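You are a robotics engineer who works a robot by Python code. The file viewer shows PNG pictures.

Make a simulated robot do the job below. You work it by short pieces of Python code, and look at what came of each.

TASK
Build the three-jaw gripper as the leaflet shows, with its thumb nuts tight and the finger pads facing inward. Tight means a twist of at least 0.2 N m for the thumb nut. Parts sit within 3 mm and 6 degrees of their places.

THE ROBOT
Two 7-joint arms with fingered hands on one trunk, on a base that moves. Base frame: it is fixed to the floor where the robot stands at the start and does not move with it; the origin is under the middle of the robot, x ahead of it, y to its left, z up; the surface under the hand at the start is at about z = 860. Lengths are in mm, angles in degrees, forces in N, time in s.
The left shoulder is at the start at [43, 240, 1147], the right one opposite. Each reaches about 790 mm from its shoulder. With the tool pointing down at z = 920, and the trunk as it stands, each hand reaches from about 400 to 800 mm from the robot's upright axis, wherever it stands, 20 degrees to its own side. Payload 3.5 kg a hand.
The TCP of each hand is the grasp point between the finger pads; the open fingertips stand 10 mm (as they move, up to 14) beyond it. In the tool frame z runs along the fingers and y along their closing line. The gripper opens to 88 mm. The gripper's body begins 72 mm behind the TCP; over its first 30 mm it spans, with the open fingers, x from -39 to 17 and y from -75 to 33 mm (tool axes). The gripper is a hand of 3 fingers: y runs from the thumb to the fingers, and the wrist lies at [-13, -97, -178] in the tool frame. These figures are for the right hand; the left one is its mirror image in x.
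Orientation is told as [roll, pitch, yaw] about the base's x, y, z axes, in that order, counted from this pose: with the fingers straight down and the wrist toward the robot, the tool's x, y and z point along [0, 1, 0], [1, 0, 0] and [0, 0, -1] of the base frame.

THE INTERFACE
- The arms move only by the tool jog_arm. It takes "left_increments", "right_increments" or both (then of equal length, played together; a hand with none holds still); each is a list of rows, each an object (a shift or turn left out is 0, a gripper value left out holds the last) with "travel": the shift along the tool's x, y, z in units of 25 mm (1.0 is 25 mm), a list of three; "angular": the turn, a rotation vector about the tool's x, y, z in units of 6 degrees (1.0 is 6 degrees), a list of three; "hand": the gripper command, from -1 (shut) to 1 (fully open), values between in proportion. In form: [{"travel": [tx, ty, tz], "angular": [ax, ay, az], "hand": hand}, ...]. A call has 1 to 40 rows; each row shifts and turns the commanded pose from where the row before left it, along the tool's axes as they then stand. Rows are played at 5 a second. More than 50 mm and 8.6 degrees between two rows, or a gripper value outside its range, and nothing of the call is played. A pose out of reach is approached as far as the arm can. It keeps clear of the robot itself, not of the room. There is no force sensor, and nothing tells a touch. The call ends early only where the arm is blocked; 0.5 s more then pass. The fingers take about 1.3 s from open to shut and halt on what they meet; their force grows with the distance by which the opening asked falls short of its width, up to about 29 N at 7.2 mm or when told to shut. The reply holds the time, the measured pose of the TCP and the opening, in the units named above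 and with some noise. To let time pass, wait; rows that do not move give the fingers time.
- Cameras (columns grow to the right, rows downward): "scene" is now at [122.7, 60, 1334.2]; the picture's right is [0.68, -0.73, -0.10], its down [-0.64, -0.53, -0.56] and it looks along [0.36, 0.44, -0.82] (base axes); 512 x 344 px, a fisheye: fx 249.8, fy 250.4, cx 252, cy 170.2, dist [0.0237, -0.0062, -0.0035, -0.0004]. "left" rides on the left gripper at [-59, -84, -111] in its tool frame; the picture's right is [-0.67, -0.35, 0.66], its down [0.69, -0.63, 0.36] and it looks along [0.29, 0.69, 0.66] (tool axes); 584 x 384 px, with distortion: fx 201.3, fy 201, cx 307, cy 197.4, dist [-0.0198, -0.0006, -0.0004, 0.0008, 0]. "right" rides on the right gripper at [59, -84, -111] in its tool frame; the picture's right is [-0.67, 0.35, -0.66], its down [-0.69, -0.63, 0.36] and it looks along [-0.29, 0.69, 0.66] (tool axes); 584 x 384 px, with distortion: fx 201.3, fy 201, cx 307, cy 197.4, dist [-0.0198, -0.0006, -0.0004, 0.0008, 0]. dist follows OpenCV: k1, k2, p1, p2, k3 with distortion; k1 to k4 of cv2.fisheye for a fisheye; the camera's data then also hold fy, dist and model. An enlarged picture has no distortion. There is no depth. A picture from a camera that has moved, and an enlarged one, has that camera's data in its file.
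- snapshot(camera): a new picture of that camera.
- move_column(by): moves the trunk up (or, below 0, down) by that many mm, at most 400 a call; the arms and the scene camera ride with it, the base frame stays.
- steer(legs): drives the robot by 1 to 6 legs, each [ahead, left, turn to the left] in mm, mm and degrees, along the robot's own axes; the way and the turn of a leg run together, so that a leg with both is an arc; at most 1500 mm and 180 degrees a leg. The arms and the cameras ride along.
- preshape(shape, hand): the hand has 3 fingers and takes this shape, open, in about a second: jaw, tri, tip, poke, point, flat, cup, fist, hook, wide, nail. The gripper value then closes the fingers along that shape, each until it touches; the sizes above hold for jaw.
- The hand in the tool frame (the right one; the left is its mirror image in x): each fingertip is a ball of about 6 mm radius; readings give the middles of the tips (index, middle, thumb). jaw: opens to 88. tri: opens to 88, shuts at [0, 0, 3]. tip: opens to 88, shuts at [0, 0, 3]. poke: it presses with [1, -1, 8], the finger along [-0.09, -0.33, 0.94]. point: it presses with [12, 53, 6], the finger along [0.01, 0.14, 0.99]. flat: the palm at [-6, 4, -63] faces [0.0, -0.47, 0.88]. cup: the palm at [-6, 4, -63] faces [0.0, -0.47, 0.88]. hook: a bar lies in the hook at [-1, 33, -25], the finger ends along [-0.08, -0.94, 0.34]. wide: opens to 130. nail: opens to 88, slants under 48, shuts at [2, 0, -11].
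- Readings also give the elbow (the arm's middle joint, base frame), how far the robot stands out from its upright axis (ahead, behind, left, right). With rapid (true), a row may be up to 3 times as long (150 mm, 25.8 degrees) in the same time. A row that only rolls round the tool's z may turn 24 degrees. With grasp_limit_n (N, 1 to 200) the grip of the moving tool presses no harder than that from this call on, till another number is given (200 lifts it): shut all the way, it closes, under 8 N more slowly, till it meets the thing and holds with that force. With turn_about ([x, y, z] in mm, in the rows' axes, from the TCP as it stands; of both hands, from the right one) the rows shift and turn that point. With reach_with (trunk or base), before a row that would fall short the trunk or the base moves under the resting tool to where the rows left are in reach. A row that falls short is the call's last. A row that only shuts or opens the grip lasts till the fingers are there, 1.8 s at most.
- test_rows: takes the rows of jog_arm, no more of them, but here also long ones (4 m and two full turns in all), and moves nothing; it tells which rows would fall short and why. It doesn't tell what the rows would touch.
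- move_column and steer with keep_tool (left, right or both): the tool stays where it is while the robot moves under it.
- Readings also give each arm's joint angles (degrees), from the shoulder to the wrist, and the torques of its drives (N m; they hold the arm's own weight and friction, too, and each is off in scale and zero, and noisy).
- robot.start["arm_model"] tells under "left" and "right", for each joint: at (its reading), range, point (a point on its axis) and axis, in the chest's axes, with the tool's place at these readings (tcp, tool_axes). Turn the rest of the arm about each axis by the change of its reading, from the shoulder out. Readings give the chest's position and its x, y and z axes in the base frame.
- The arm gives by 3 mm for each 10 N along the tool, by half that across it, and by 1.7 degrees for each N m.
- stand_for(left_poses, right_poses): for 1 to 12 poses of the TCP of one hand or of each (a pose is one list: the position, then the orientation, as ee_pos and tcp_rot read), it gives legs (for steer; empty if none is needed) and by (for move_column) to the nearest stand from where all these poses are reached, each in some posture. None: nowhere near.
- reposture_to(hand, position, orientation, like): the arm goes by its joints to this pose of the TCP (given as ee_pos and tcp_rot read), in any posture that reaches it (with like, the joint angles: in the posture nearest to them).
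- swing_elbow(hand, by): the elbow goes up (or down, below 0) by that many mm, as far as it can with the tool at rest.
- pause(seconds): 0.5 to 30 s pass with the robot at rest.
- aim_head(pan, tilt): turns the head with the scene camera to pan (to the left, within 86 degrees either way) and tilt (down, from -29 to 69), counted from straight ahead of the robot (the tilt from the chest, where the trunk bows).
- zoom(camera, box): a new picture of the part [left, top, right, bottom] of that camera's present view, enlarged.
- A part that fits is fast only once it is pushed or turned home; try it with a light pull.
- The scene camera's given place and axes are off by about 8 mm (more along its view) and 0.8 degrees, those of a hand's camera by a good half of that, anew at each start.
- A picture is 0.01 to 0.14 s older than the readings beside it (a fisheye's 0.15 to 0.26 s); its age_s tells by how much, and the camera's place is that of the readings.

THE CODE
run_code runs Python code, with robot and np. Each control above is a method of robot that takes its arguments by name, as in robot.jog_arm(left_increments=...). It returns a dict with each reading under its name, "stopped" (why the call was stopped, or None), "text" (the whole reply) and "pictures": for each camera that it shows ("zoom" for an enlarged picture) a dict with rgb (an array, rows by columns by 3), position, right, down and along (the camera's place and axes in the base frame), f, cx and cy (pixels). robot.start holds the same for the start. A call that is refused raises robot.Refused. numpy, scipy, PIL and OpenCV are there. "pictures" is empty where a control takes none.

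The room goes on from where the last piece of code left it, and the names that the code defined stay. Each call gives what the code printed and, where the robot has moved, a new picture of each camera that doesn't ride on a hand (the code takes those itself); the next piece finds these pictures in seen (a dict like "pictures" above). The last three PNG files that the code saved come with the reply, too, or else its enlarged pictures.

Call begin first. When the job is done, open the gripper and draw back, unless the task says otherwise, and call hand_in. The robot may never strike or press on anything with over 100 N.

Request:
begin()

```text
The code runs in /workdir/runs/start0.
time_s: 0.0
left_ee_pos: [328.9, 400.7, 1133.9]
left_tcp_rot: [-0.1, 0.0, 0.0]
left_finger_gap: 87.3
left_shape: jaw
left_fingertips: [[-5.8, 49.1, 1.9], [8.9, 50.2, 3.2], [-0.4, -50.0, 0.8]]
left_joint angles: [-27.5, 87.1, 72.3, 129.3, 128.9, -105.8, 65.6]
left_joint torques: [0.6, 5.06, 4.08, -1.35, -0.14, 0.19, 0.15]
left_elbow: [18.9, 540.6, 1166.5]
right_ee_pos: [342.5, 23.2, 1187.8]
right_tcp_rot: [0.0, 0.1, 0.0]
right_finger_gap: 87.6
right_shape: jaw
right_fingertips: [[4.8, 48.5, 1.7], [-9.3, 50.0, 3.2], [0.0, -50.2, 1.3]]
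right_joint angles: [134.1, 43.3, -70.5, 117.9, -122.6, 117.0, -114.5]
right_joint torques: [7.55, 2.62, 4.64, -3.33, -0.19, -0.13, 0.21]
right_elbow: [293.9, -272.8, 1372.6]
trunk travel left (down, up): [-225.0, 230.0]
robot x, y, heading: [0.6, 2.7, 0.0]
stands out: [406.0, 230.0, 610.0, 332.0]
chest position: [14.3, 2.8, 1147.9]
chest axes: [[0.9899, -0.0002, -0.1416], [0.0, 1.0, -0.0016], [0.1416, 0.0016, 0.9899]]
head pan, tilt: [43.5, 49.7]
at 0 s; pictures: scene
```

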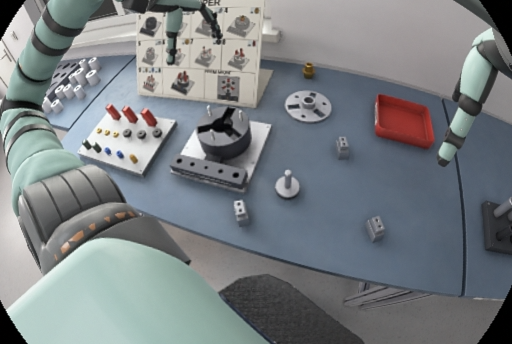

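```python
import numpy as np, cv2, json
from PIL import Image
print(robot.start.keys())
print({k:(v if k!='rgb' else v.shape) for k,v in robot.start['pictures']['scene'].items()})
print(json.dumps(robot.start['arm_model']))
def save(p,name,scale=1):
    im=Image.fromarray(p['rgb'] if isinstance(p,dict) else p)
    if scale!=1: im=im.resize((int(im.width*scale),int(im.height*scale)),Image.LANCZOS)
    im.save(name)
z=robot.zoom(camera='scene',box=[130,0,280,110])
print(z['text'])
print({k:(v if k!='rgb' else v.shape) for k,v in z['pictures']['zoom'].items()})
save(z['pictures']['zoom'],'a.png')
z=robot.zoom(camera='scene',box=[70,90,280,200])
save(z['pictures']['zoom'],'b.png')
z=robot.zoom(camera='scene',box=[220,50,440,250])
save(z['pictures']['zoom'],'c.png')
```

```text
dict_keys(['stopped', 'text', 'time_s', 'left_ee_pos', 'left_tcp_rot', 'left_finger_gap', 'left_shape', 'left_fingertips', 'left_joint angles', 'left_joint torques', 'left_elbow', 'right_ee_pos', 'right_tcp_rot', 'right_finger_gap', 'right_shape', 'right_fingertips', 'right_joint angles', 'right_joint torques', 'right_elbow', 'trunk travel left (down, up)', 'robot x, y, heading', 'stands out', 'chest position', 'chest axes', 'head pan, tilt', 'pictures', 'arm_model'])
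{'position': array([ 122.7,   60. , 1334.2]), 'right': array([ 0.6816, -0.7253, -0.0963]), 'down': array([-0.6393, -0.5263, -0.5606]), 'along': array([ 0.3559,  0.4437, -0.8224]), 'f': 249.8, 'cx': 252.0, 'cy': 170.2, 'fy': 250.4, 'dist': array([ 0.0237, -0.0062, -0.0035, -0.0004]), 'model': 'fisheye', 'age_s': 0.235, 'rgb': (344, 512, 3)}
{"left": {"at": [-27.53, 87.08, 72.26, 129.32, 128.91, -105.76, 65.61], "range": [[-66.0, 170.0], [-23.0, 147.0], [-147.0, 147.0], [2.0, 144.0], [-164.0, 164.0], [-164.0, 164.0], [-172.0, 172.0]], "point": [[37.7, 171.2, 1.2], [28.4, 237.9, 3.5], [14.1, 327.1, 2.3], [0.2, 538.6, 20.6], [66.7, 514.1, 85.3], [188.8, 410.4, 195.3], [227.9, 410.4, 156.5]], "axis": [[0.0008, -0.9549, -0.297], [0.8876, 0.1375, -0.4397], [0.1591, -0.9872, 0.0125], [0.7137, 0.1063, -0.6923], [-0.6285, 0.5334, -0.5661], [-0.9109, -0.3564, -0.208], [-0.7096, -0.0012, 0.7046]], "slides": [false, false, false, false, false, false, false], "tcp": [310.1, 398.0, 33.1], "tool_axes": [[0.0007, 1.0, 0.0024], [0.9898, -0.0011, 0.1427], [0.1427, 0.0023, -0.9898]]}, "right": {"at": [134.09, 43.35, -70.48, 117.87, -122.65, 116.99, -114.52], "range": [[-66.0, 170.0], [-23.0, 147.0], [-147.0, 147.0], [2.0, 144.0], [-164.0, 164.0], [-164.0, 164.0], [-172.0, 172.0]], "point": [[37.7, -174.8, 0.7], [52.0, -232.3, 32.9], [110.1, -253.8, 98.6], [247.6, -276.0, 259.5], [242.7, -180.9, 271.2], [195.4, 6.4, 249.2], [234.4, 6.5, 210.4]], "axis": [[-0.0003, -0.9558, 0.294], [0.6971, -0.211, -0.6852], [0.6434, -0.2377, 0.7277], [-0.7628, -0.1179, 0.6358], [-0.243, 0.9634, -0.1129], [-0.2022, 0.3615, -0.9102], [0.7083, 0.0025, -0.7059]], "slides": [false, false, false, false, false, false, false], "tcp": [316.4, 19.6, 86.9], "tool_axes": [[-0.001, 1.0, 0.0025], [0.99, 0.0006, 0.1409], [0.1409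, 0.0027, -0.99]]}}
2.67 times; it has an f, cx and cy of its own
{'position': array([ 122.7,   60. , 1334.2]), 'right': array([ 0.6816, -0.7253, -0.0963]), 'down': array([-0.6393, -0.5263, -0.5606]), 'along': array([ 0.3559,  0.4437, -0.8224]), 'f': 667.9, 'cx': 423.3, 'cy': 632.7, 'age_s': 0.235, 'rgb': (512, 512, 3)}
at 0 s; pictures: a.png, b.png, c.png
```

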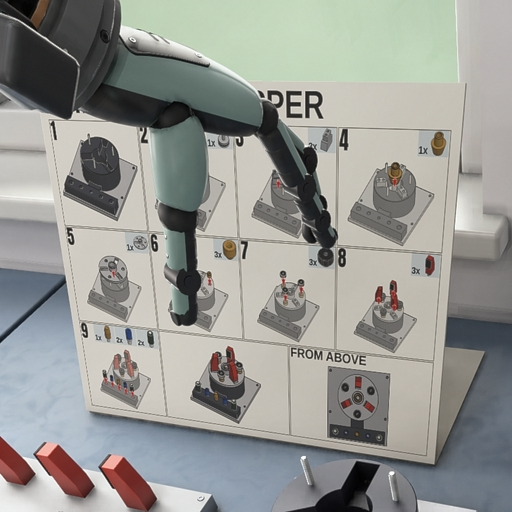

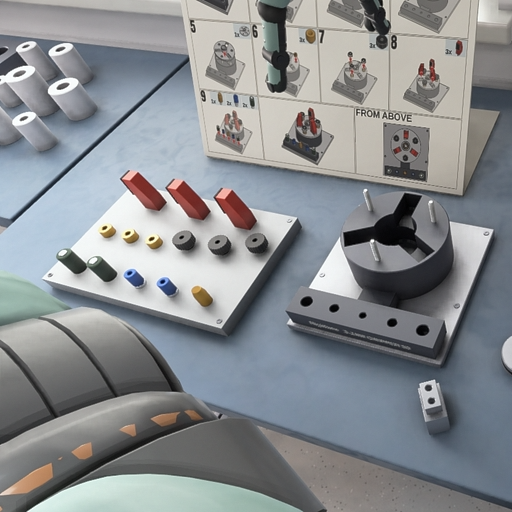

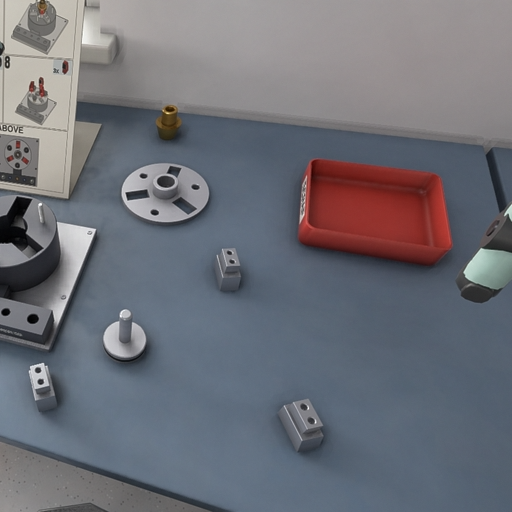

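```python
from scipy.spatial.transform import Rotation as Rot
R0=np.array([[0,1,0],[1,0,0],[0,0,-1.]]).T
def rpy2R(rpy):
    return Rot.from_euler('xyz',rpy,degrees=True).as_matrix()@R0
def R2rpy(R):
    return Rot.from_matrix(R@R0.T).as_euler('xyz',degrees=True)
l=robot.snapshot(camera='left'); r=robot.snapshot(camera='right')
print(l['text'])
print({k:(v if k!='rgb' else v.shape) for k,v in l['pictures']['left'].items()})
print(l.keys())
save(l['pictures']['left'],'a.png',2); save(r['pictures']['right'],'b.png',2)
save(robot.start['pictures']['scene'],'c.png',2)
```

```text
taken
{'position': array([ 245.1,  343.4, 1244.4]), 'right': array([-0.3494, -0.6702, -0.6548]), 'down': array([-0.629 ,  0.6857, -0.3662]), 'along': array([ 0.6944,  0.2839, -0.6612]), 'f': 201.3, 'cx': 307.0, 'cy': 197.4, 'fy': 201.0, 'dist': array([-0.0198, -0.0006, -0.0004,  0.0008,  0.    ]), 'model': 'radial', 'age_s': 0.045, 'rgb': (384, 584, 3)}
dict_keys(['stopped', 'text', 'taken', 'pictures'])
at 0 s; pictures: a.png, b.png, c.png
```

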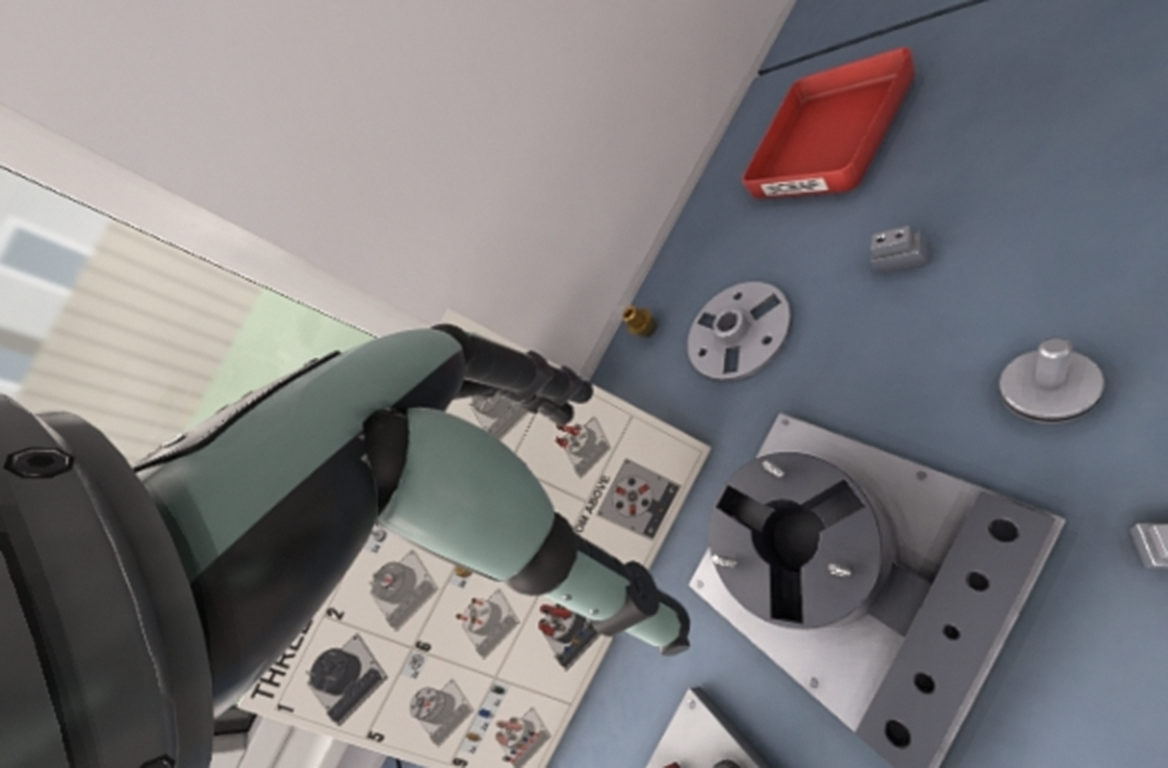

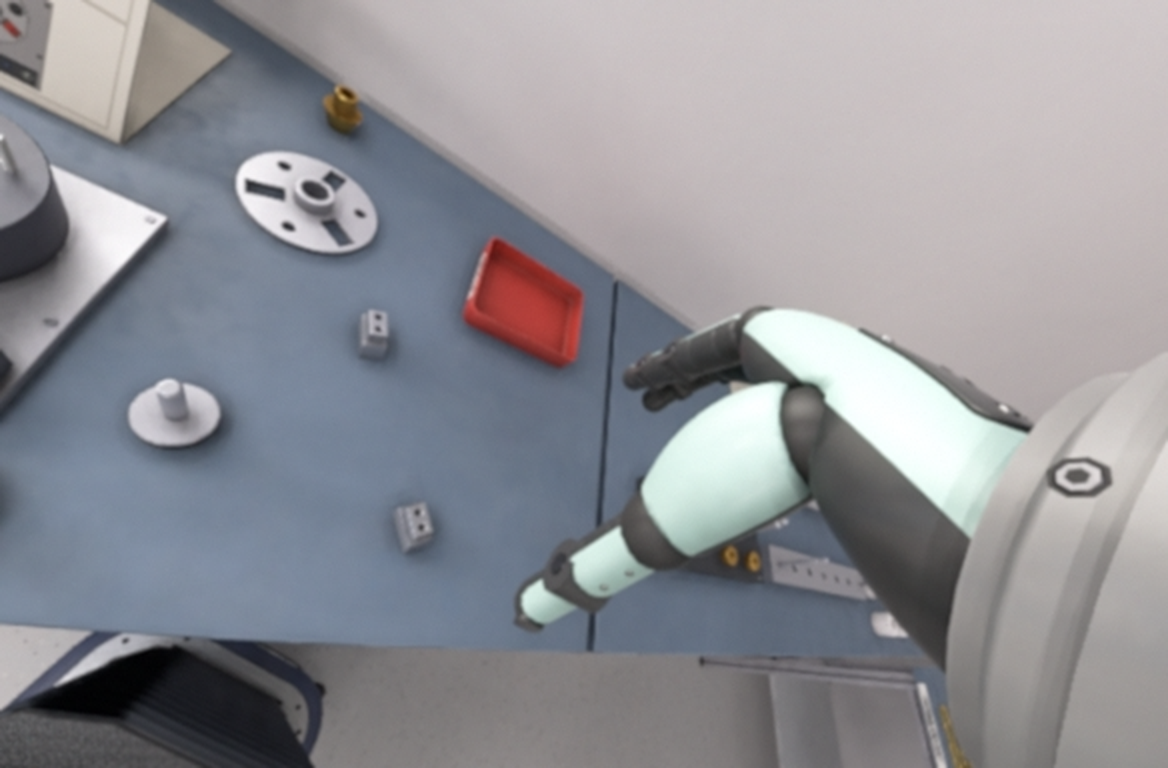

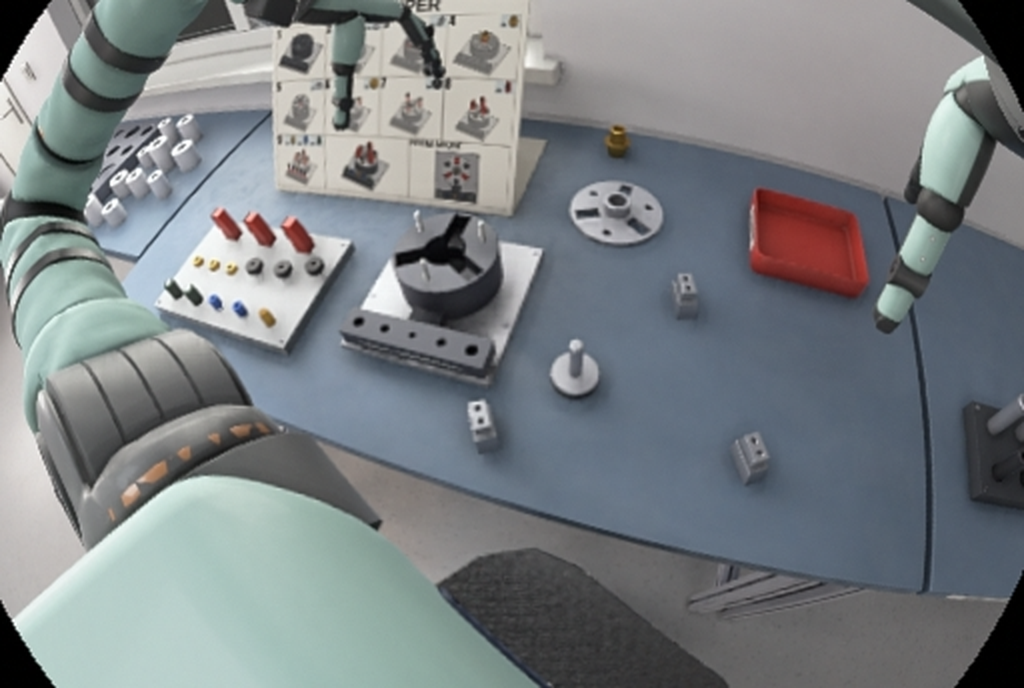

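```python
def ray(p,u,v):
    f=p['f']; fy=p.get('fy',f)
    m=p.get('model',None)
    K=np.array([[f,0,p['cx']],[0,fy,p['cy']],[0,0,1.]])
    if m=='fisheye':
        q=cv2.fisheye.undistortPoints(np.array([[[u,v]]],float),K,np.array(p['dist'],float))[0,0]
    elif m=='radial':
        q=cv2.undistortPoints(np.array([[[u,v]]],float),K,np.array(p['dist'],float))[0,0]
    else:
        q=np.array([(u-p['cx'])/f,(v-p['cy'])/fy])
    d=q[0]*p['right']+q[1]*p['down']+p['along']
    return np.array(p['position'],float),d/np.linalg.norm(d)
def onz(p,u,v,z):
    o,d=ray(p,u,v); return o+d*(z-o[2])/d[2]
def proj(p,X):
    X=np.atleast_2d(np.array(X,float))-p['position']
    c=np.stack([X@p['right'],X@p['down'],X@p['along']],1)
    f=p['f']; fy=p.get('fy',f); m=p.get('model',None)
    if m=='fisheye':
        r=np.hypot(c[:,0],c[:,1]); th=np.arctan2(r,c[:,2]); k=p['dist']
        td=th*(1+k[0]*th**2+k[1]*th**4+k[2]*th**6+k[3]*th**8)
        x=c[:,0]/np.maximum(r,1e-9)*td; y=c[:,1]/np.maximum(r,1e-9)*td
    else:
        x=c[:,0]/c[:,2]; y=c[:,1]/c[:,2]
        if m=='radial':
            k=p['dist']; r2=x*x+y*y; g=1+k[0]*r2+k[1]*r2*r2+k[4]*r2**3
            x,y=x*g+2*k[2]*x*y+k[3]*(r2+2*x*x), y*g+k[2]*(r2+2*y*y)+2*k[3]*x*y
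    return np.stack([x*f+p['cx'],y*fy+p['cy']],1)
def tri(rays):
    A=np.zeros((3,3));b=np.zeros(3)
    for o,d in rays:
        M=np.eye(3)-np.outer(d,d);A+=M;b+=M@o
    X=np.linalg.solve(A,b)
    return X,[float(np.linalg.norm(np.cross(X-o,d))) for o,d in rays]
def topdown(p,z,xr,yr,s,grid=None):
    # picture: up=+x, left=+y
    xs=np.arange(xr[1],xr[0],-1/s); ys=np.arange(yr[1],yr[0],-1/s)
    Y,X=np.meshgrid(ys,xs)
    uv=proj(p,np.stack([X.ravel(),Y.ravel(),np.full(X.size,z)],1)).astype(np.float32)
    im=cv2.remap(p['rgb'],uv[:,0].reshape(X.shape),uv[:,1].reshape(X.shape),cv2.INTER_CUBIC)
    im=np.ascontiguousarray(im)
    if grid:
        ov=im.copy()
        for x in np.arange(np.ceil(xr[0]/grid)*grid,xr[1],grid):
            v=int(round((xr[1]-x)*s)); cv2.line(ov,(0,v),(im.shape[1],v),(255,255,0),1); cv2.putText(im,'%g'%x,(2,v-2),0,0.4,(255,255,0),1); cv2.putText(ov,'%g'%x,(2,v-2),0,0.4,(255,255,0),1)
        for y in np.arange(np.ceil(yr[0]/grid)*grid,yr[1],grid):
            u=int(round((yr[1]-y)*s)); cv2.line(ov,(u,0),(u,im.shape[0]),(255,255,0),1); cv2.putText(im,'%g'%y,(u+2,12),0,0.4,(255,255,0),1); cv2.putText(ov,'%g'%y,(u+2,12),0,0.4,(255,255,0),1)
        im=cv2.addWeighted(im,0.65,ov,0.35,0)
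    return im
S0=robot.start['pictures']['scene']
save(topdown(S0,860,(100,750),(-200,900),1,50),'a.png')
L0=l['pictures']['left'];Rr0=r['pictures']['right']
print(tri([ray(S0,575/2,344/2),ray(L0,1055/2,347/2),ray(Rr0,168/2,387/2)]))
print(tri([ray(S0,617/2,131/2),ray(L0,631/2,312/2),ray(Rr0,346/2,94/2)]))
print(tri([ray(S0,513/2,212/2),ray(L0,711/2,447/2),ray(Rr0,122/2,141/2)]))
z=robot.zoom(camera='left',box=[110,220,300,384]); save(z['pictures']['zoom'],'b.png',2); print(z['text'])
```

```text
(array([335.98982751, 215.04238848, 931.40108919]), [5.711761692502909, 3.037707595845757, 6.1302747611002095])
(array([687.5014587 , 406.22635206, 915.47783049]), [7.1358137610370544, 5.149165703880396, 5.509294598314185])
(array([478.13090312, 433.80568247, 874.90963336]), [9.193246431076682, 6.681801887513766, 7.836902026070775])
2.23 times; it has an f, cx and cy of its own
at 0 s; pictures: a.png, b.png
```

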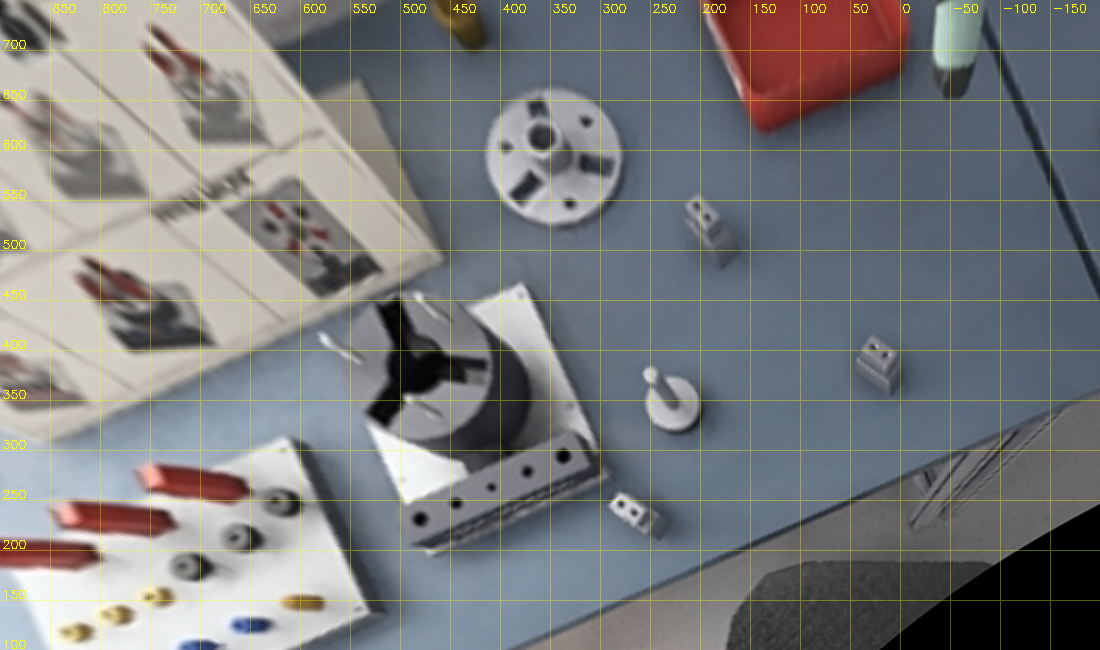

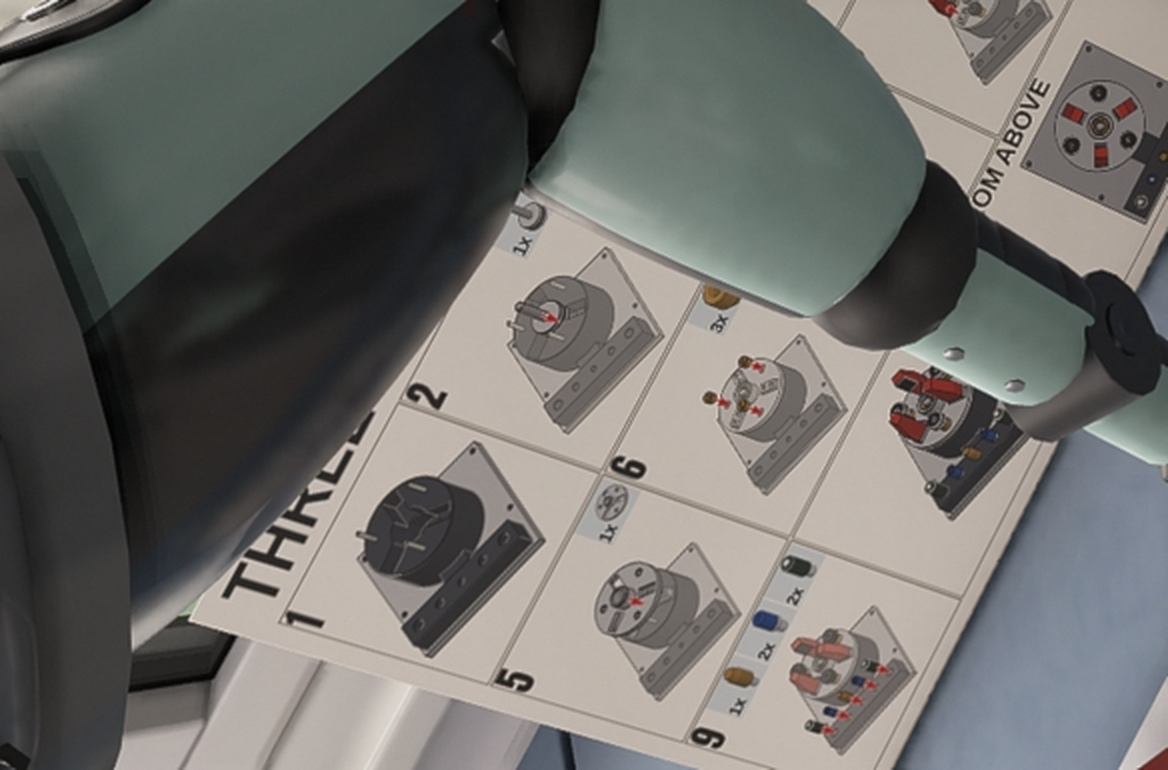

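```python
ST=dict(robot.start)
CMD={}
def upd(r):
    for k,v in r.items():
        if k!='pictures': ST[k]=v
    return r
def meas(h):
    return np.array(ST[h+'_ee_pos'],float), rpy2R(ST[h+'_tcp_rot'])
def sync(h): CMD[h]=meas(h)
sync('left');sync('right')
def rows_to(p0,Ra,p1,Rb,step=25,astep=6,hand=None,n=None):
    p0=np.array(p0,float);p1=np.array(p1,float)
    rv=Rot.from_matrix(Ra.T@Rb).as_rotvec()
    ang=np.degrees(np.linalg.norm(rv))
    if n is None: n=max(1,int(np.ceil(np.linalg.norm(p1-p0)/step-1e-6)),int(np.ceil(ang/astep-1e-6)))
    rows=[];R=Ra.copy();dR=Rot.from_rotvec(rv/n).as_matrix()
    for i in range(n):
        t=R.T@((p1-p0)/n)
        row={'travel':(t/25).tolist(),'angular':(np.degrees(rv/n)/6).tolist()}
        if hand is not None: row['hand']=hand
        rows.append(row); R=R@dR
    return rows
def show(h):
    print(h,'pos',ST[h+'_ee_pos'],'rot',ST[h+'_tcp_rot'],'gap',ST[h+'_finger_gap'],'q',ST[h+'_joint angles'],'t',ST['time_s'])
def jog(h,rows,**kw):
    out=None
    for i in range(0,len(rows),40):
        out=upd(robot.jog_arm(**{h+'_increments':rows[i:i+40]},**kw))
        if out['stopped']:
            print('STOPPED',out['stopped']); break
    return out
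def move(h,p=None,R=None,step=25,astep=6,hand=None,n=None,quiet=False,**kw):
    p0,Ra=CMD[h]
    p=p0 if p is None else np.array(p,float); R=Ra if R is None else R
    out=jog(h,rows_to(p0,Ra,p,R,step,astep,hand,n),**kw)
    if out['stopped']: sync(h)
    else: CMD[h]=(p.copy(),R.copy())
    if not quiet: show(h)
    return out
o=move('left',[250,520,1150])
print(o['text'])
print(o['pictures'].keys())
z=robot.zoom(camera='scene',box=[130,0,280,110]); save(z['pictures']['zoom'],'a.png',2)
```

```text
left pos [249.0, 519.8, 1148.4] rot [-0.2, 0.1, 0.0] gap 87.3 q [-32.9, 72.1, 87.0, 116.1, 142.3, -123.7, 48.2] t 1.8
time_s: 1.8
left_ee_pos: [249.0, 519.8, 1148.4]
left_tcp_rot: [-0.2, 0.1, 0.0]
left_finger_gap: 87.3
left_shape: jaw
left_fingertips: [[-5.8, 49.1, 1.9], [8.9, 50.2, 3.2], [-0.4, -50.0, 0.8]]
left_joint angles: [-32.9, 72.1, 87.0, 116.1, 142.3, -123.7, 48.2]
left_joint torques: [-2.43, 6.11, 4.02, -0.06, -0.06, 0.18, 0.15]
left_elbow: [-41.6, 528.6, 1115.6]
right_ee_pos: [342.3, 23.1, 1187.4]
right_tcp_rot: [-0.1, 0.2, 0.0]
right_finger_gap: 87.6
right_shape: jaw
right_fingertips: [[4.8, 48.5, 1.7], [-9.3, 50.0, 3.2], [0.0, -50.2, 1.3]]
right_joint angles: [134.0, 43.4, -70.5, 117.9, -122.6, 116.9, -114.6]
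right_joint torques: [7.51, 2.87, 4.28, -3.75, -0.17, -0.1, 0.21]
right_elbow: [293.9, -272.8, 1372.6]
left joints allow a turn about the tool's z of: [30.0, -80.0]
trunk travel left (down, up): [-225.0, 230.0]
robot x, y, heading: [0.6, 2.7, 0.0]
stands out: [406.0, 230.0, 602.0, 332.0]
chest position: [13.8, 3.1, 1147.9]
chest axes: [[0.99, -0.0003, -0.1412], [0.0, 1.0, -0.0018], [0.1412, 0.0018, 0.99]]
head pan, tilt: [43.5, 49.7]
dict_keys([])
at 2 s; pictures: scene, a.png
```

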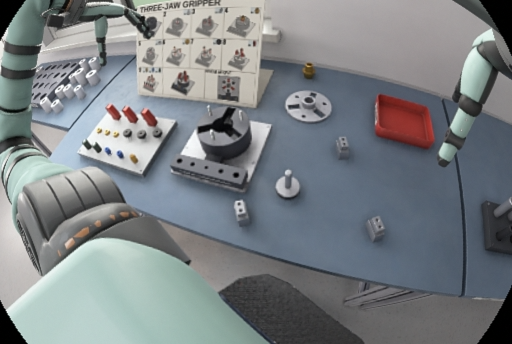

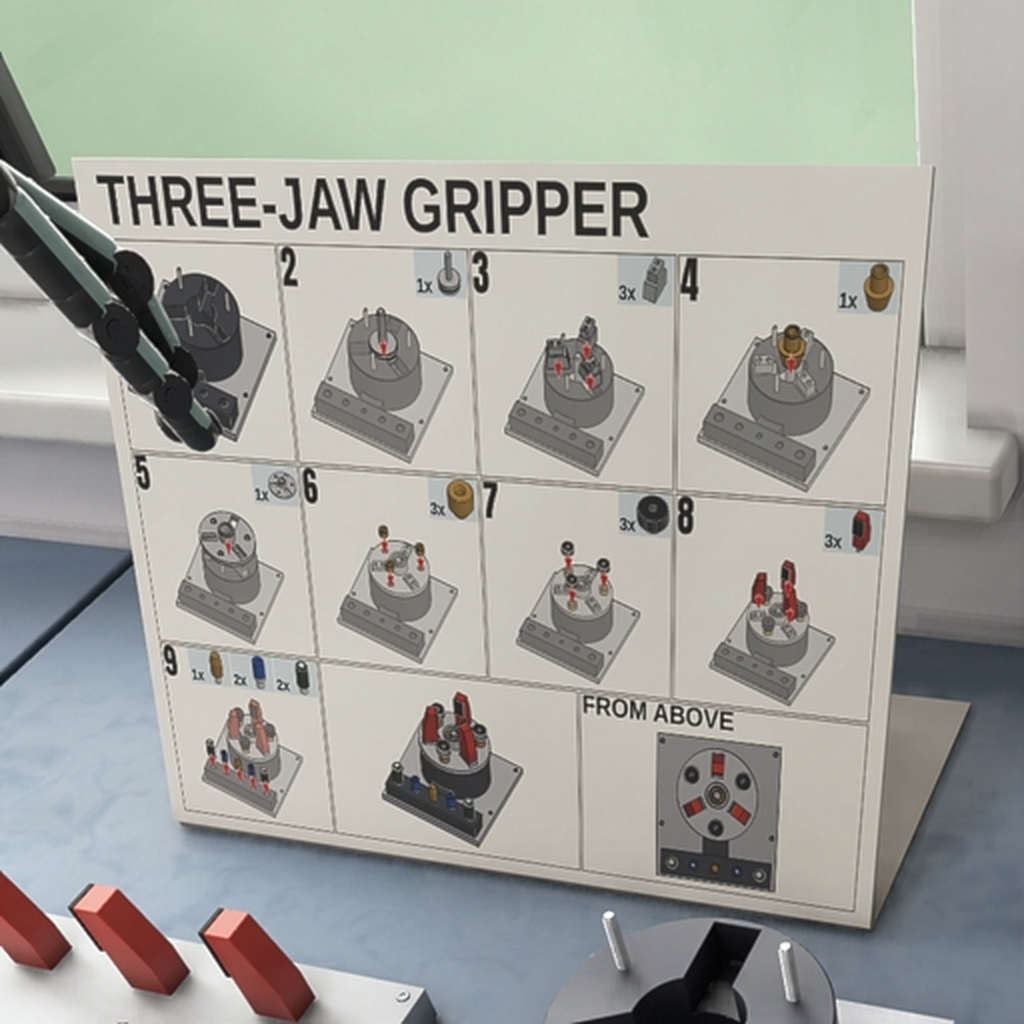

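```python
def Z(cam,box):
    z=robot.zoom(camera=cam,box=[float(b) for b in box]); return z['pictures']['zoom']
def tile(ims,cols):
    h=max(i.shape[0] for i in ims);w=max(i.shape[1] for i in ims)
    rows=(len(ims)+cols-1)//cols
    T=np.zeros((rows*h,cols*w,3),np.uint8)
    for k,i in enumerate(ims): T[(k//cols)*h:(k//cols)*h+i.shape[0],(k%cols)*w:(k%cols)*w+i.shape[1]]=i
    return T
def up(im,s): return cv2.resize(im,None,fx=s,fy=s,interpolation=cv2.INTER_CUBIC)
z1=robot.zoom(camera='scene',box=[162,6,226,70]); print(z1['text'])
save(z1['pictures']['zoom'],'a.png',2)
save(Z('scene',[196,6,262,72]),'b.png',2)
save(Z('scene',[136,40,202,106]),'c.png',2)
```

```text
5.42 times; it has an f, cx and cy of its own
at 2 s; pictures: a.png, b.png, c.png
```

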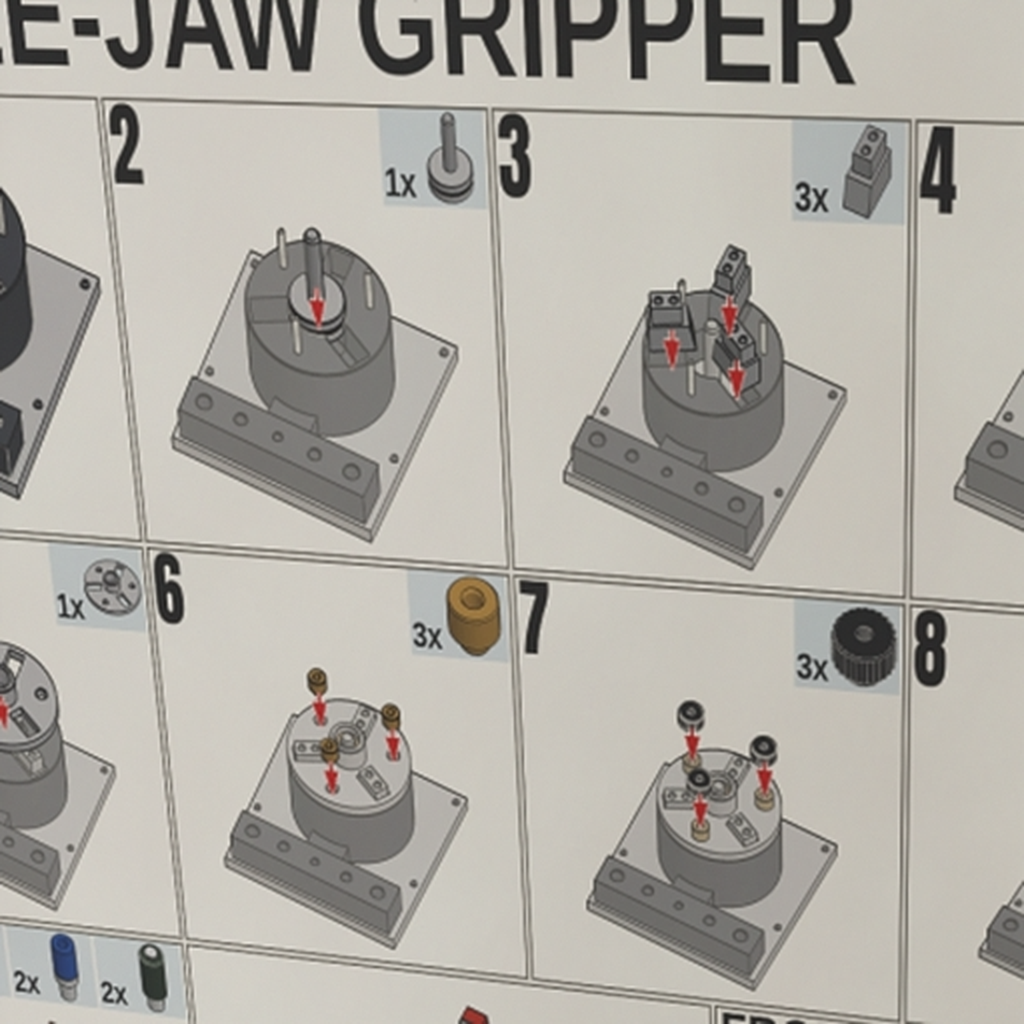

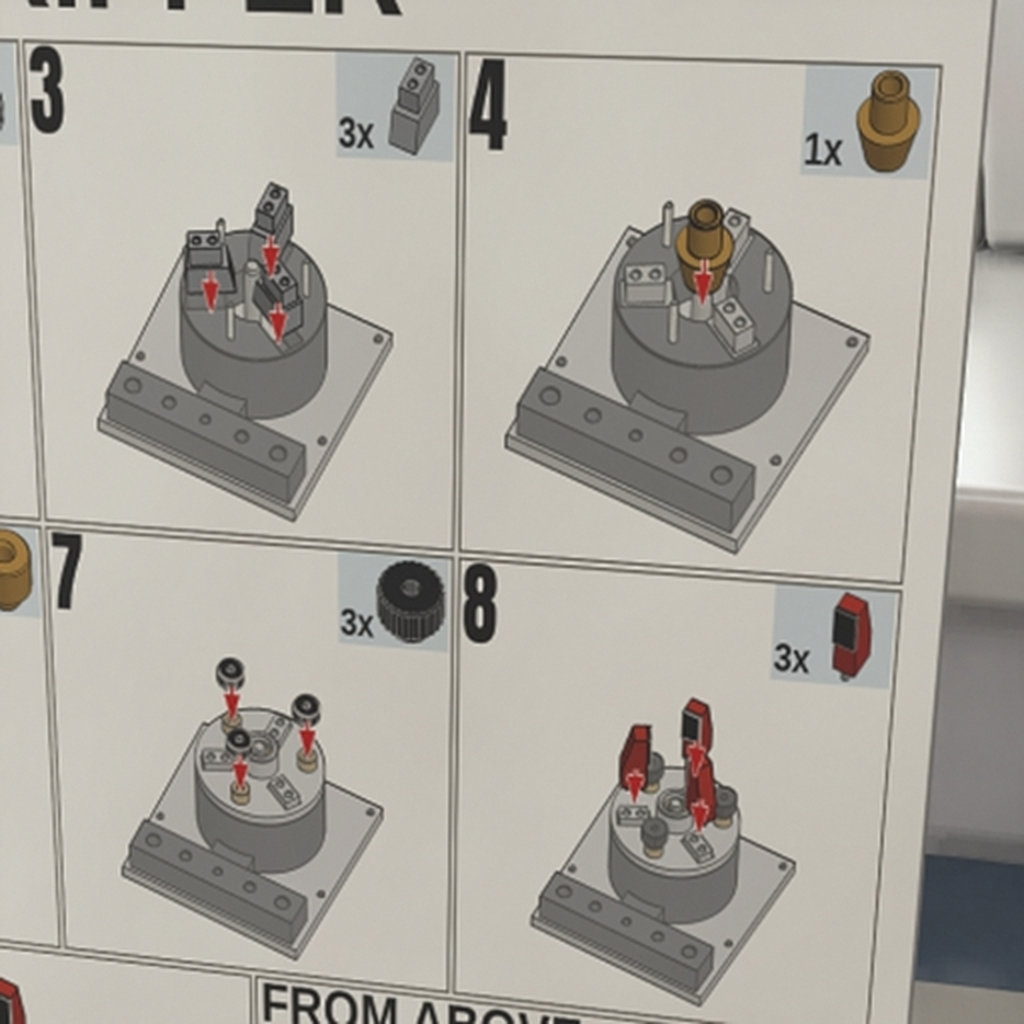

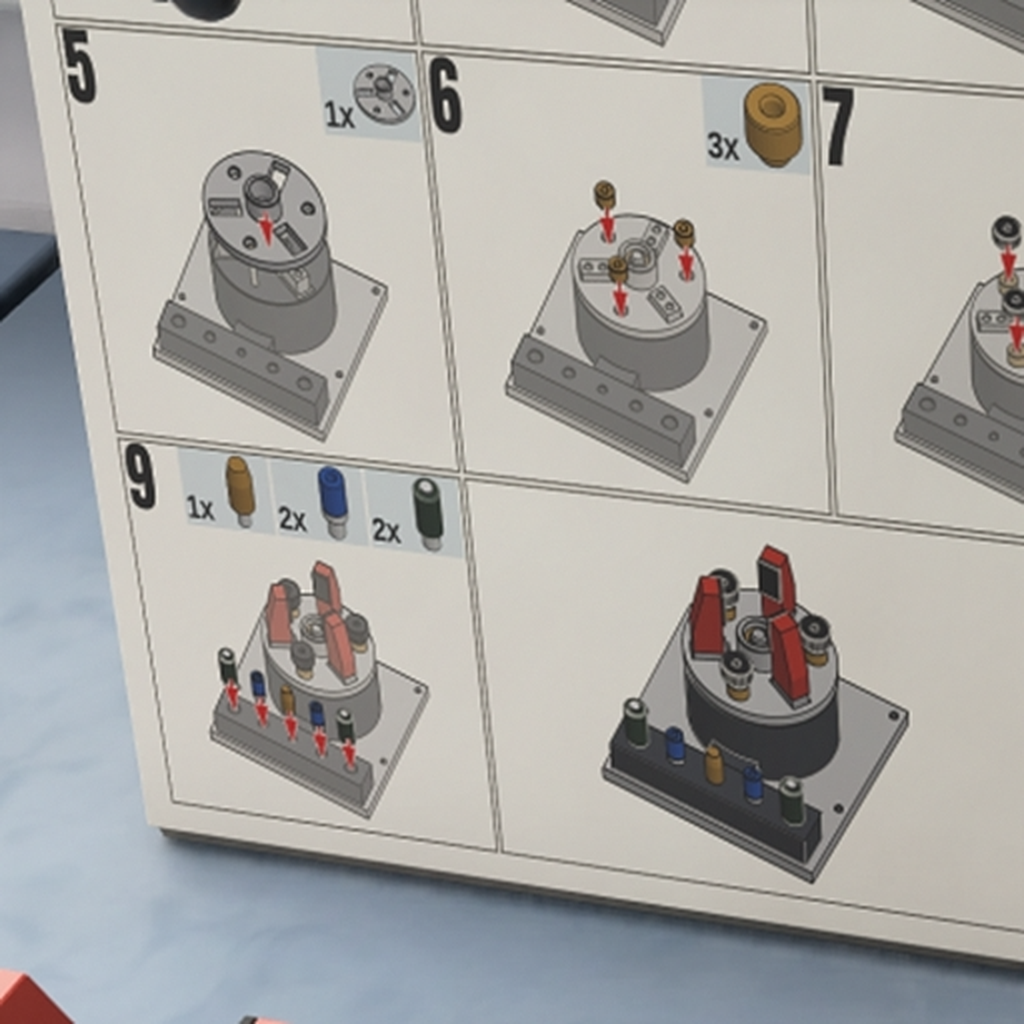

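```python
save(Z('scene',[190,56,252,118]),'a.png',2)
save(Z('scene',[75,90,180,190]),'b.png',2)
save(Z('scene',[168,92,275,198]),'c.png',2)
```

```text
at 2 s; pictures: a.png, b.png, c.png
```

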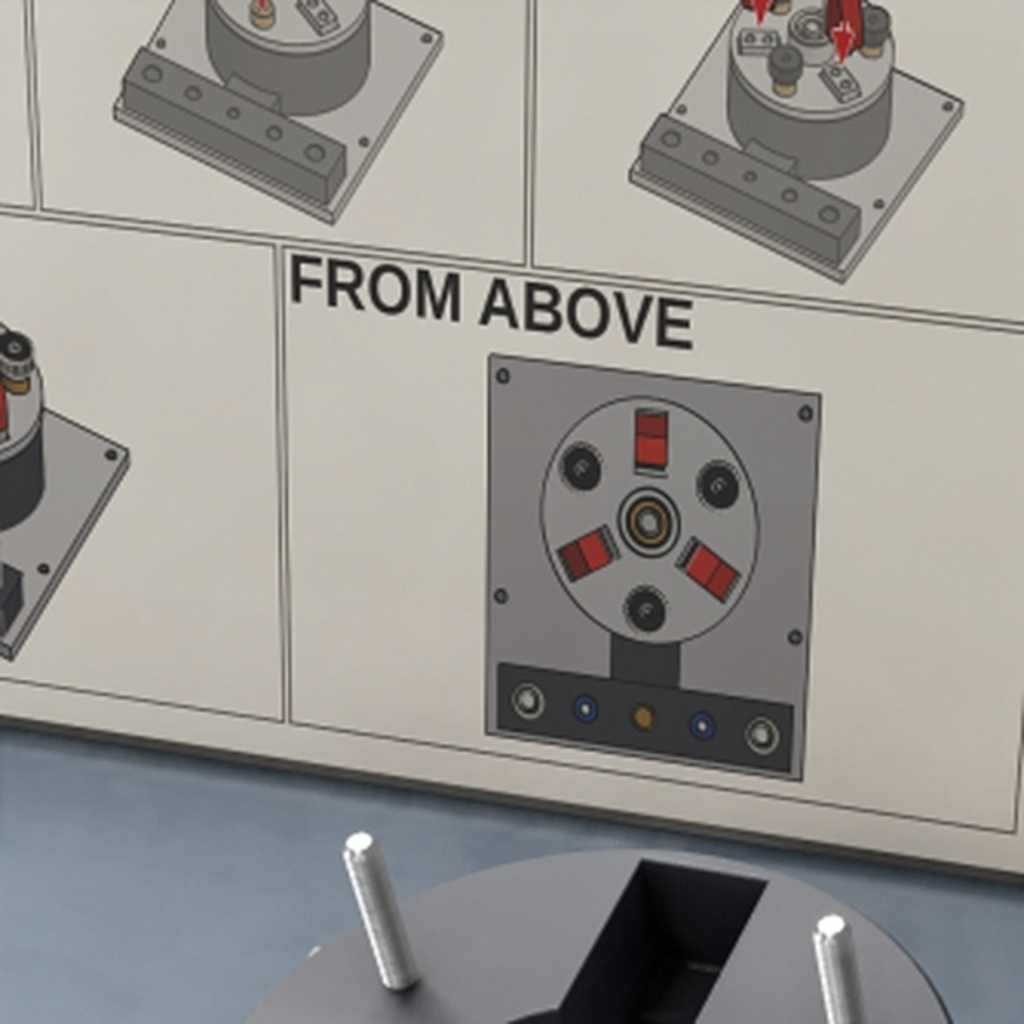

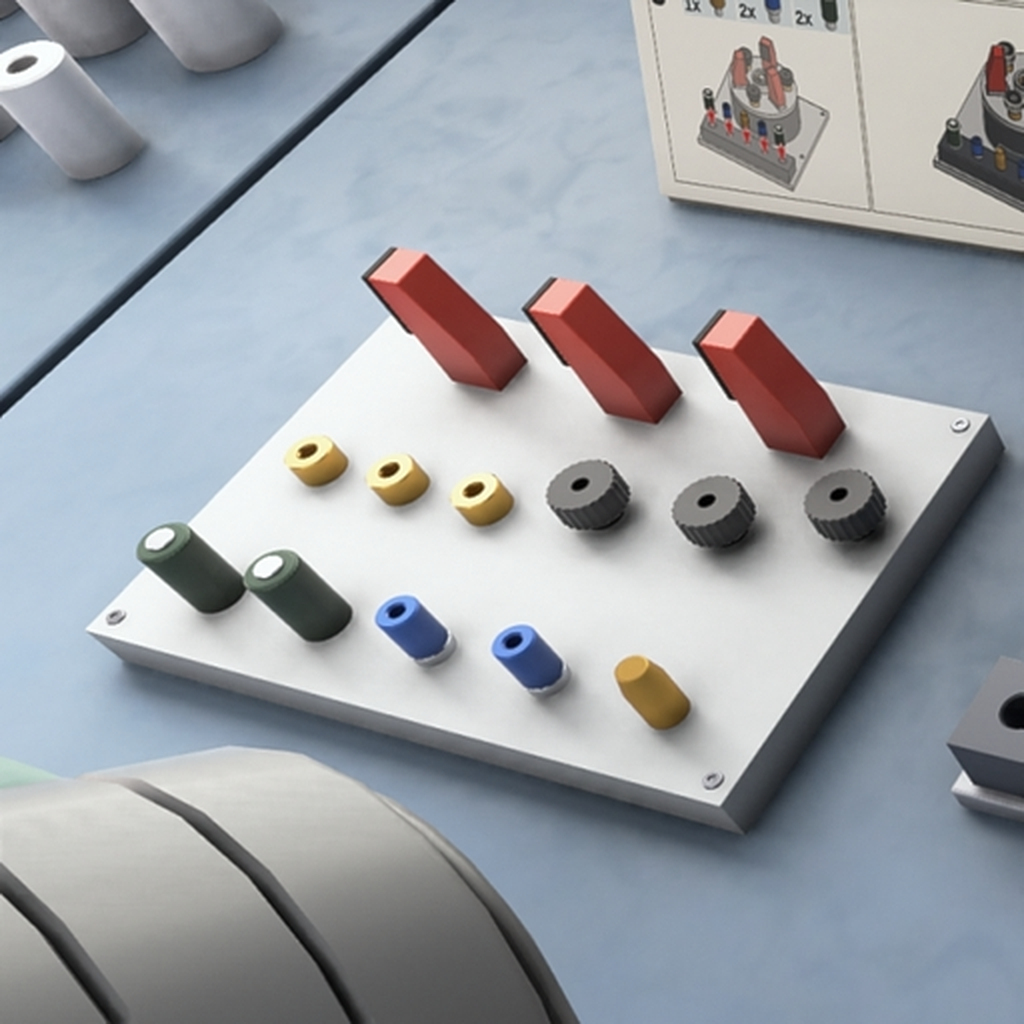

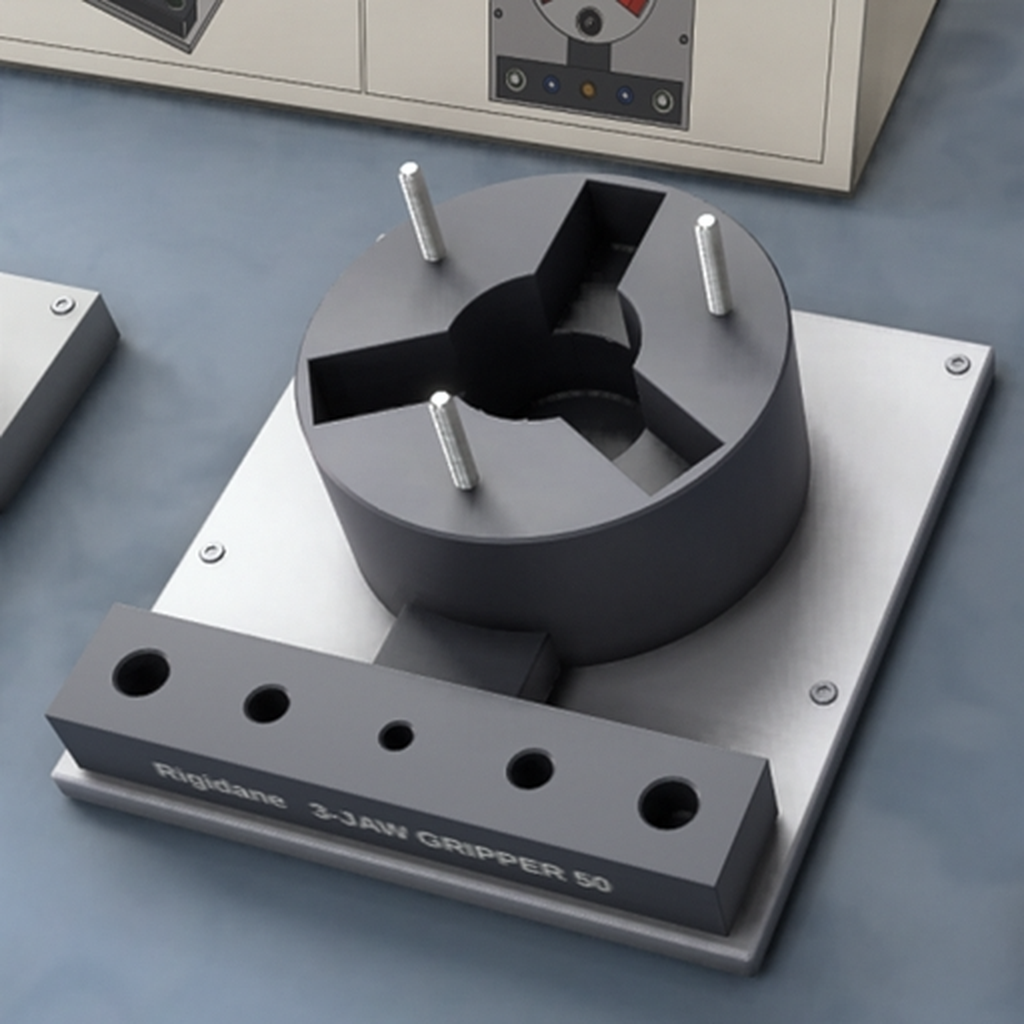

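```python
import time
ims=[Z('scene',[cx-24,cy-24,cx+24,cy+24])['rgb'] for cx,cy in [(241,212),(288,185),(342,147),(376,229),(309,71),(309,106)]]
save(tile(ims,3),'a.png')
ims=[Z('left',[cx-28,cy-28,cx+28,cy+28])['rgb'] for cx,cy in []]
l=robot.snapshot(camera='left')['pictures']['left']; save(l,'b.png',2)
```

```text
at 2 s; pictures: a.png, b.png
```

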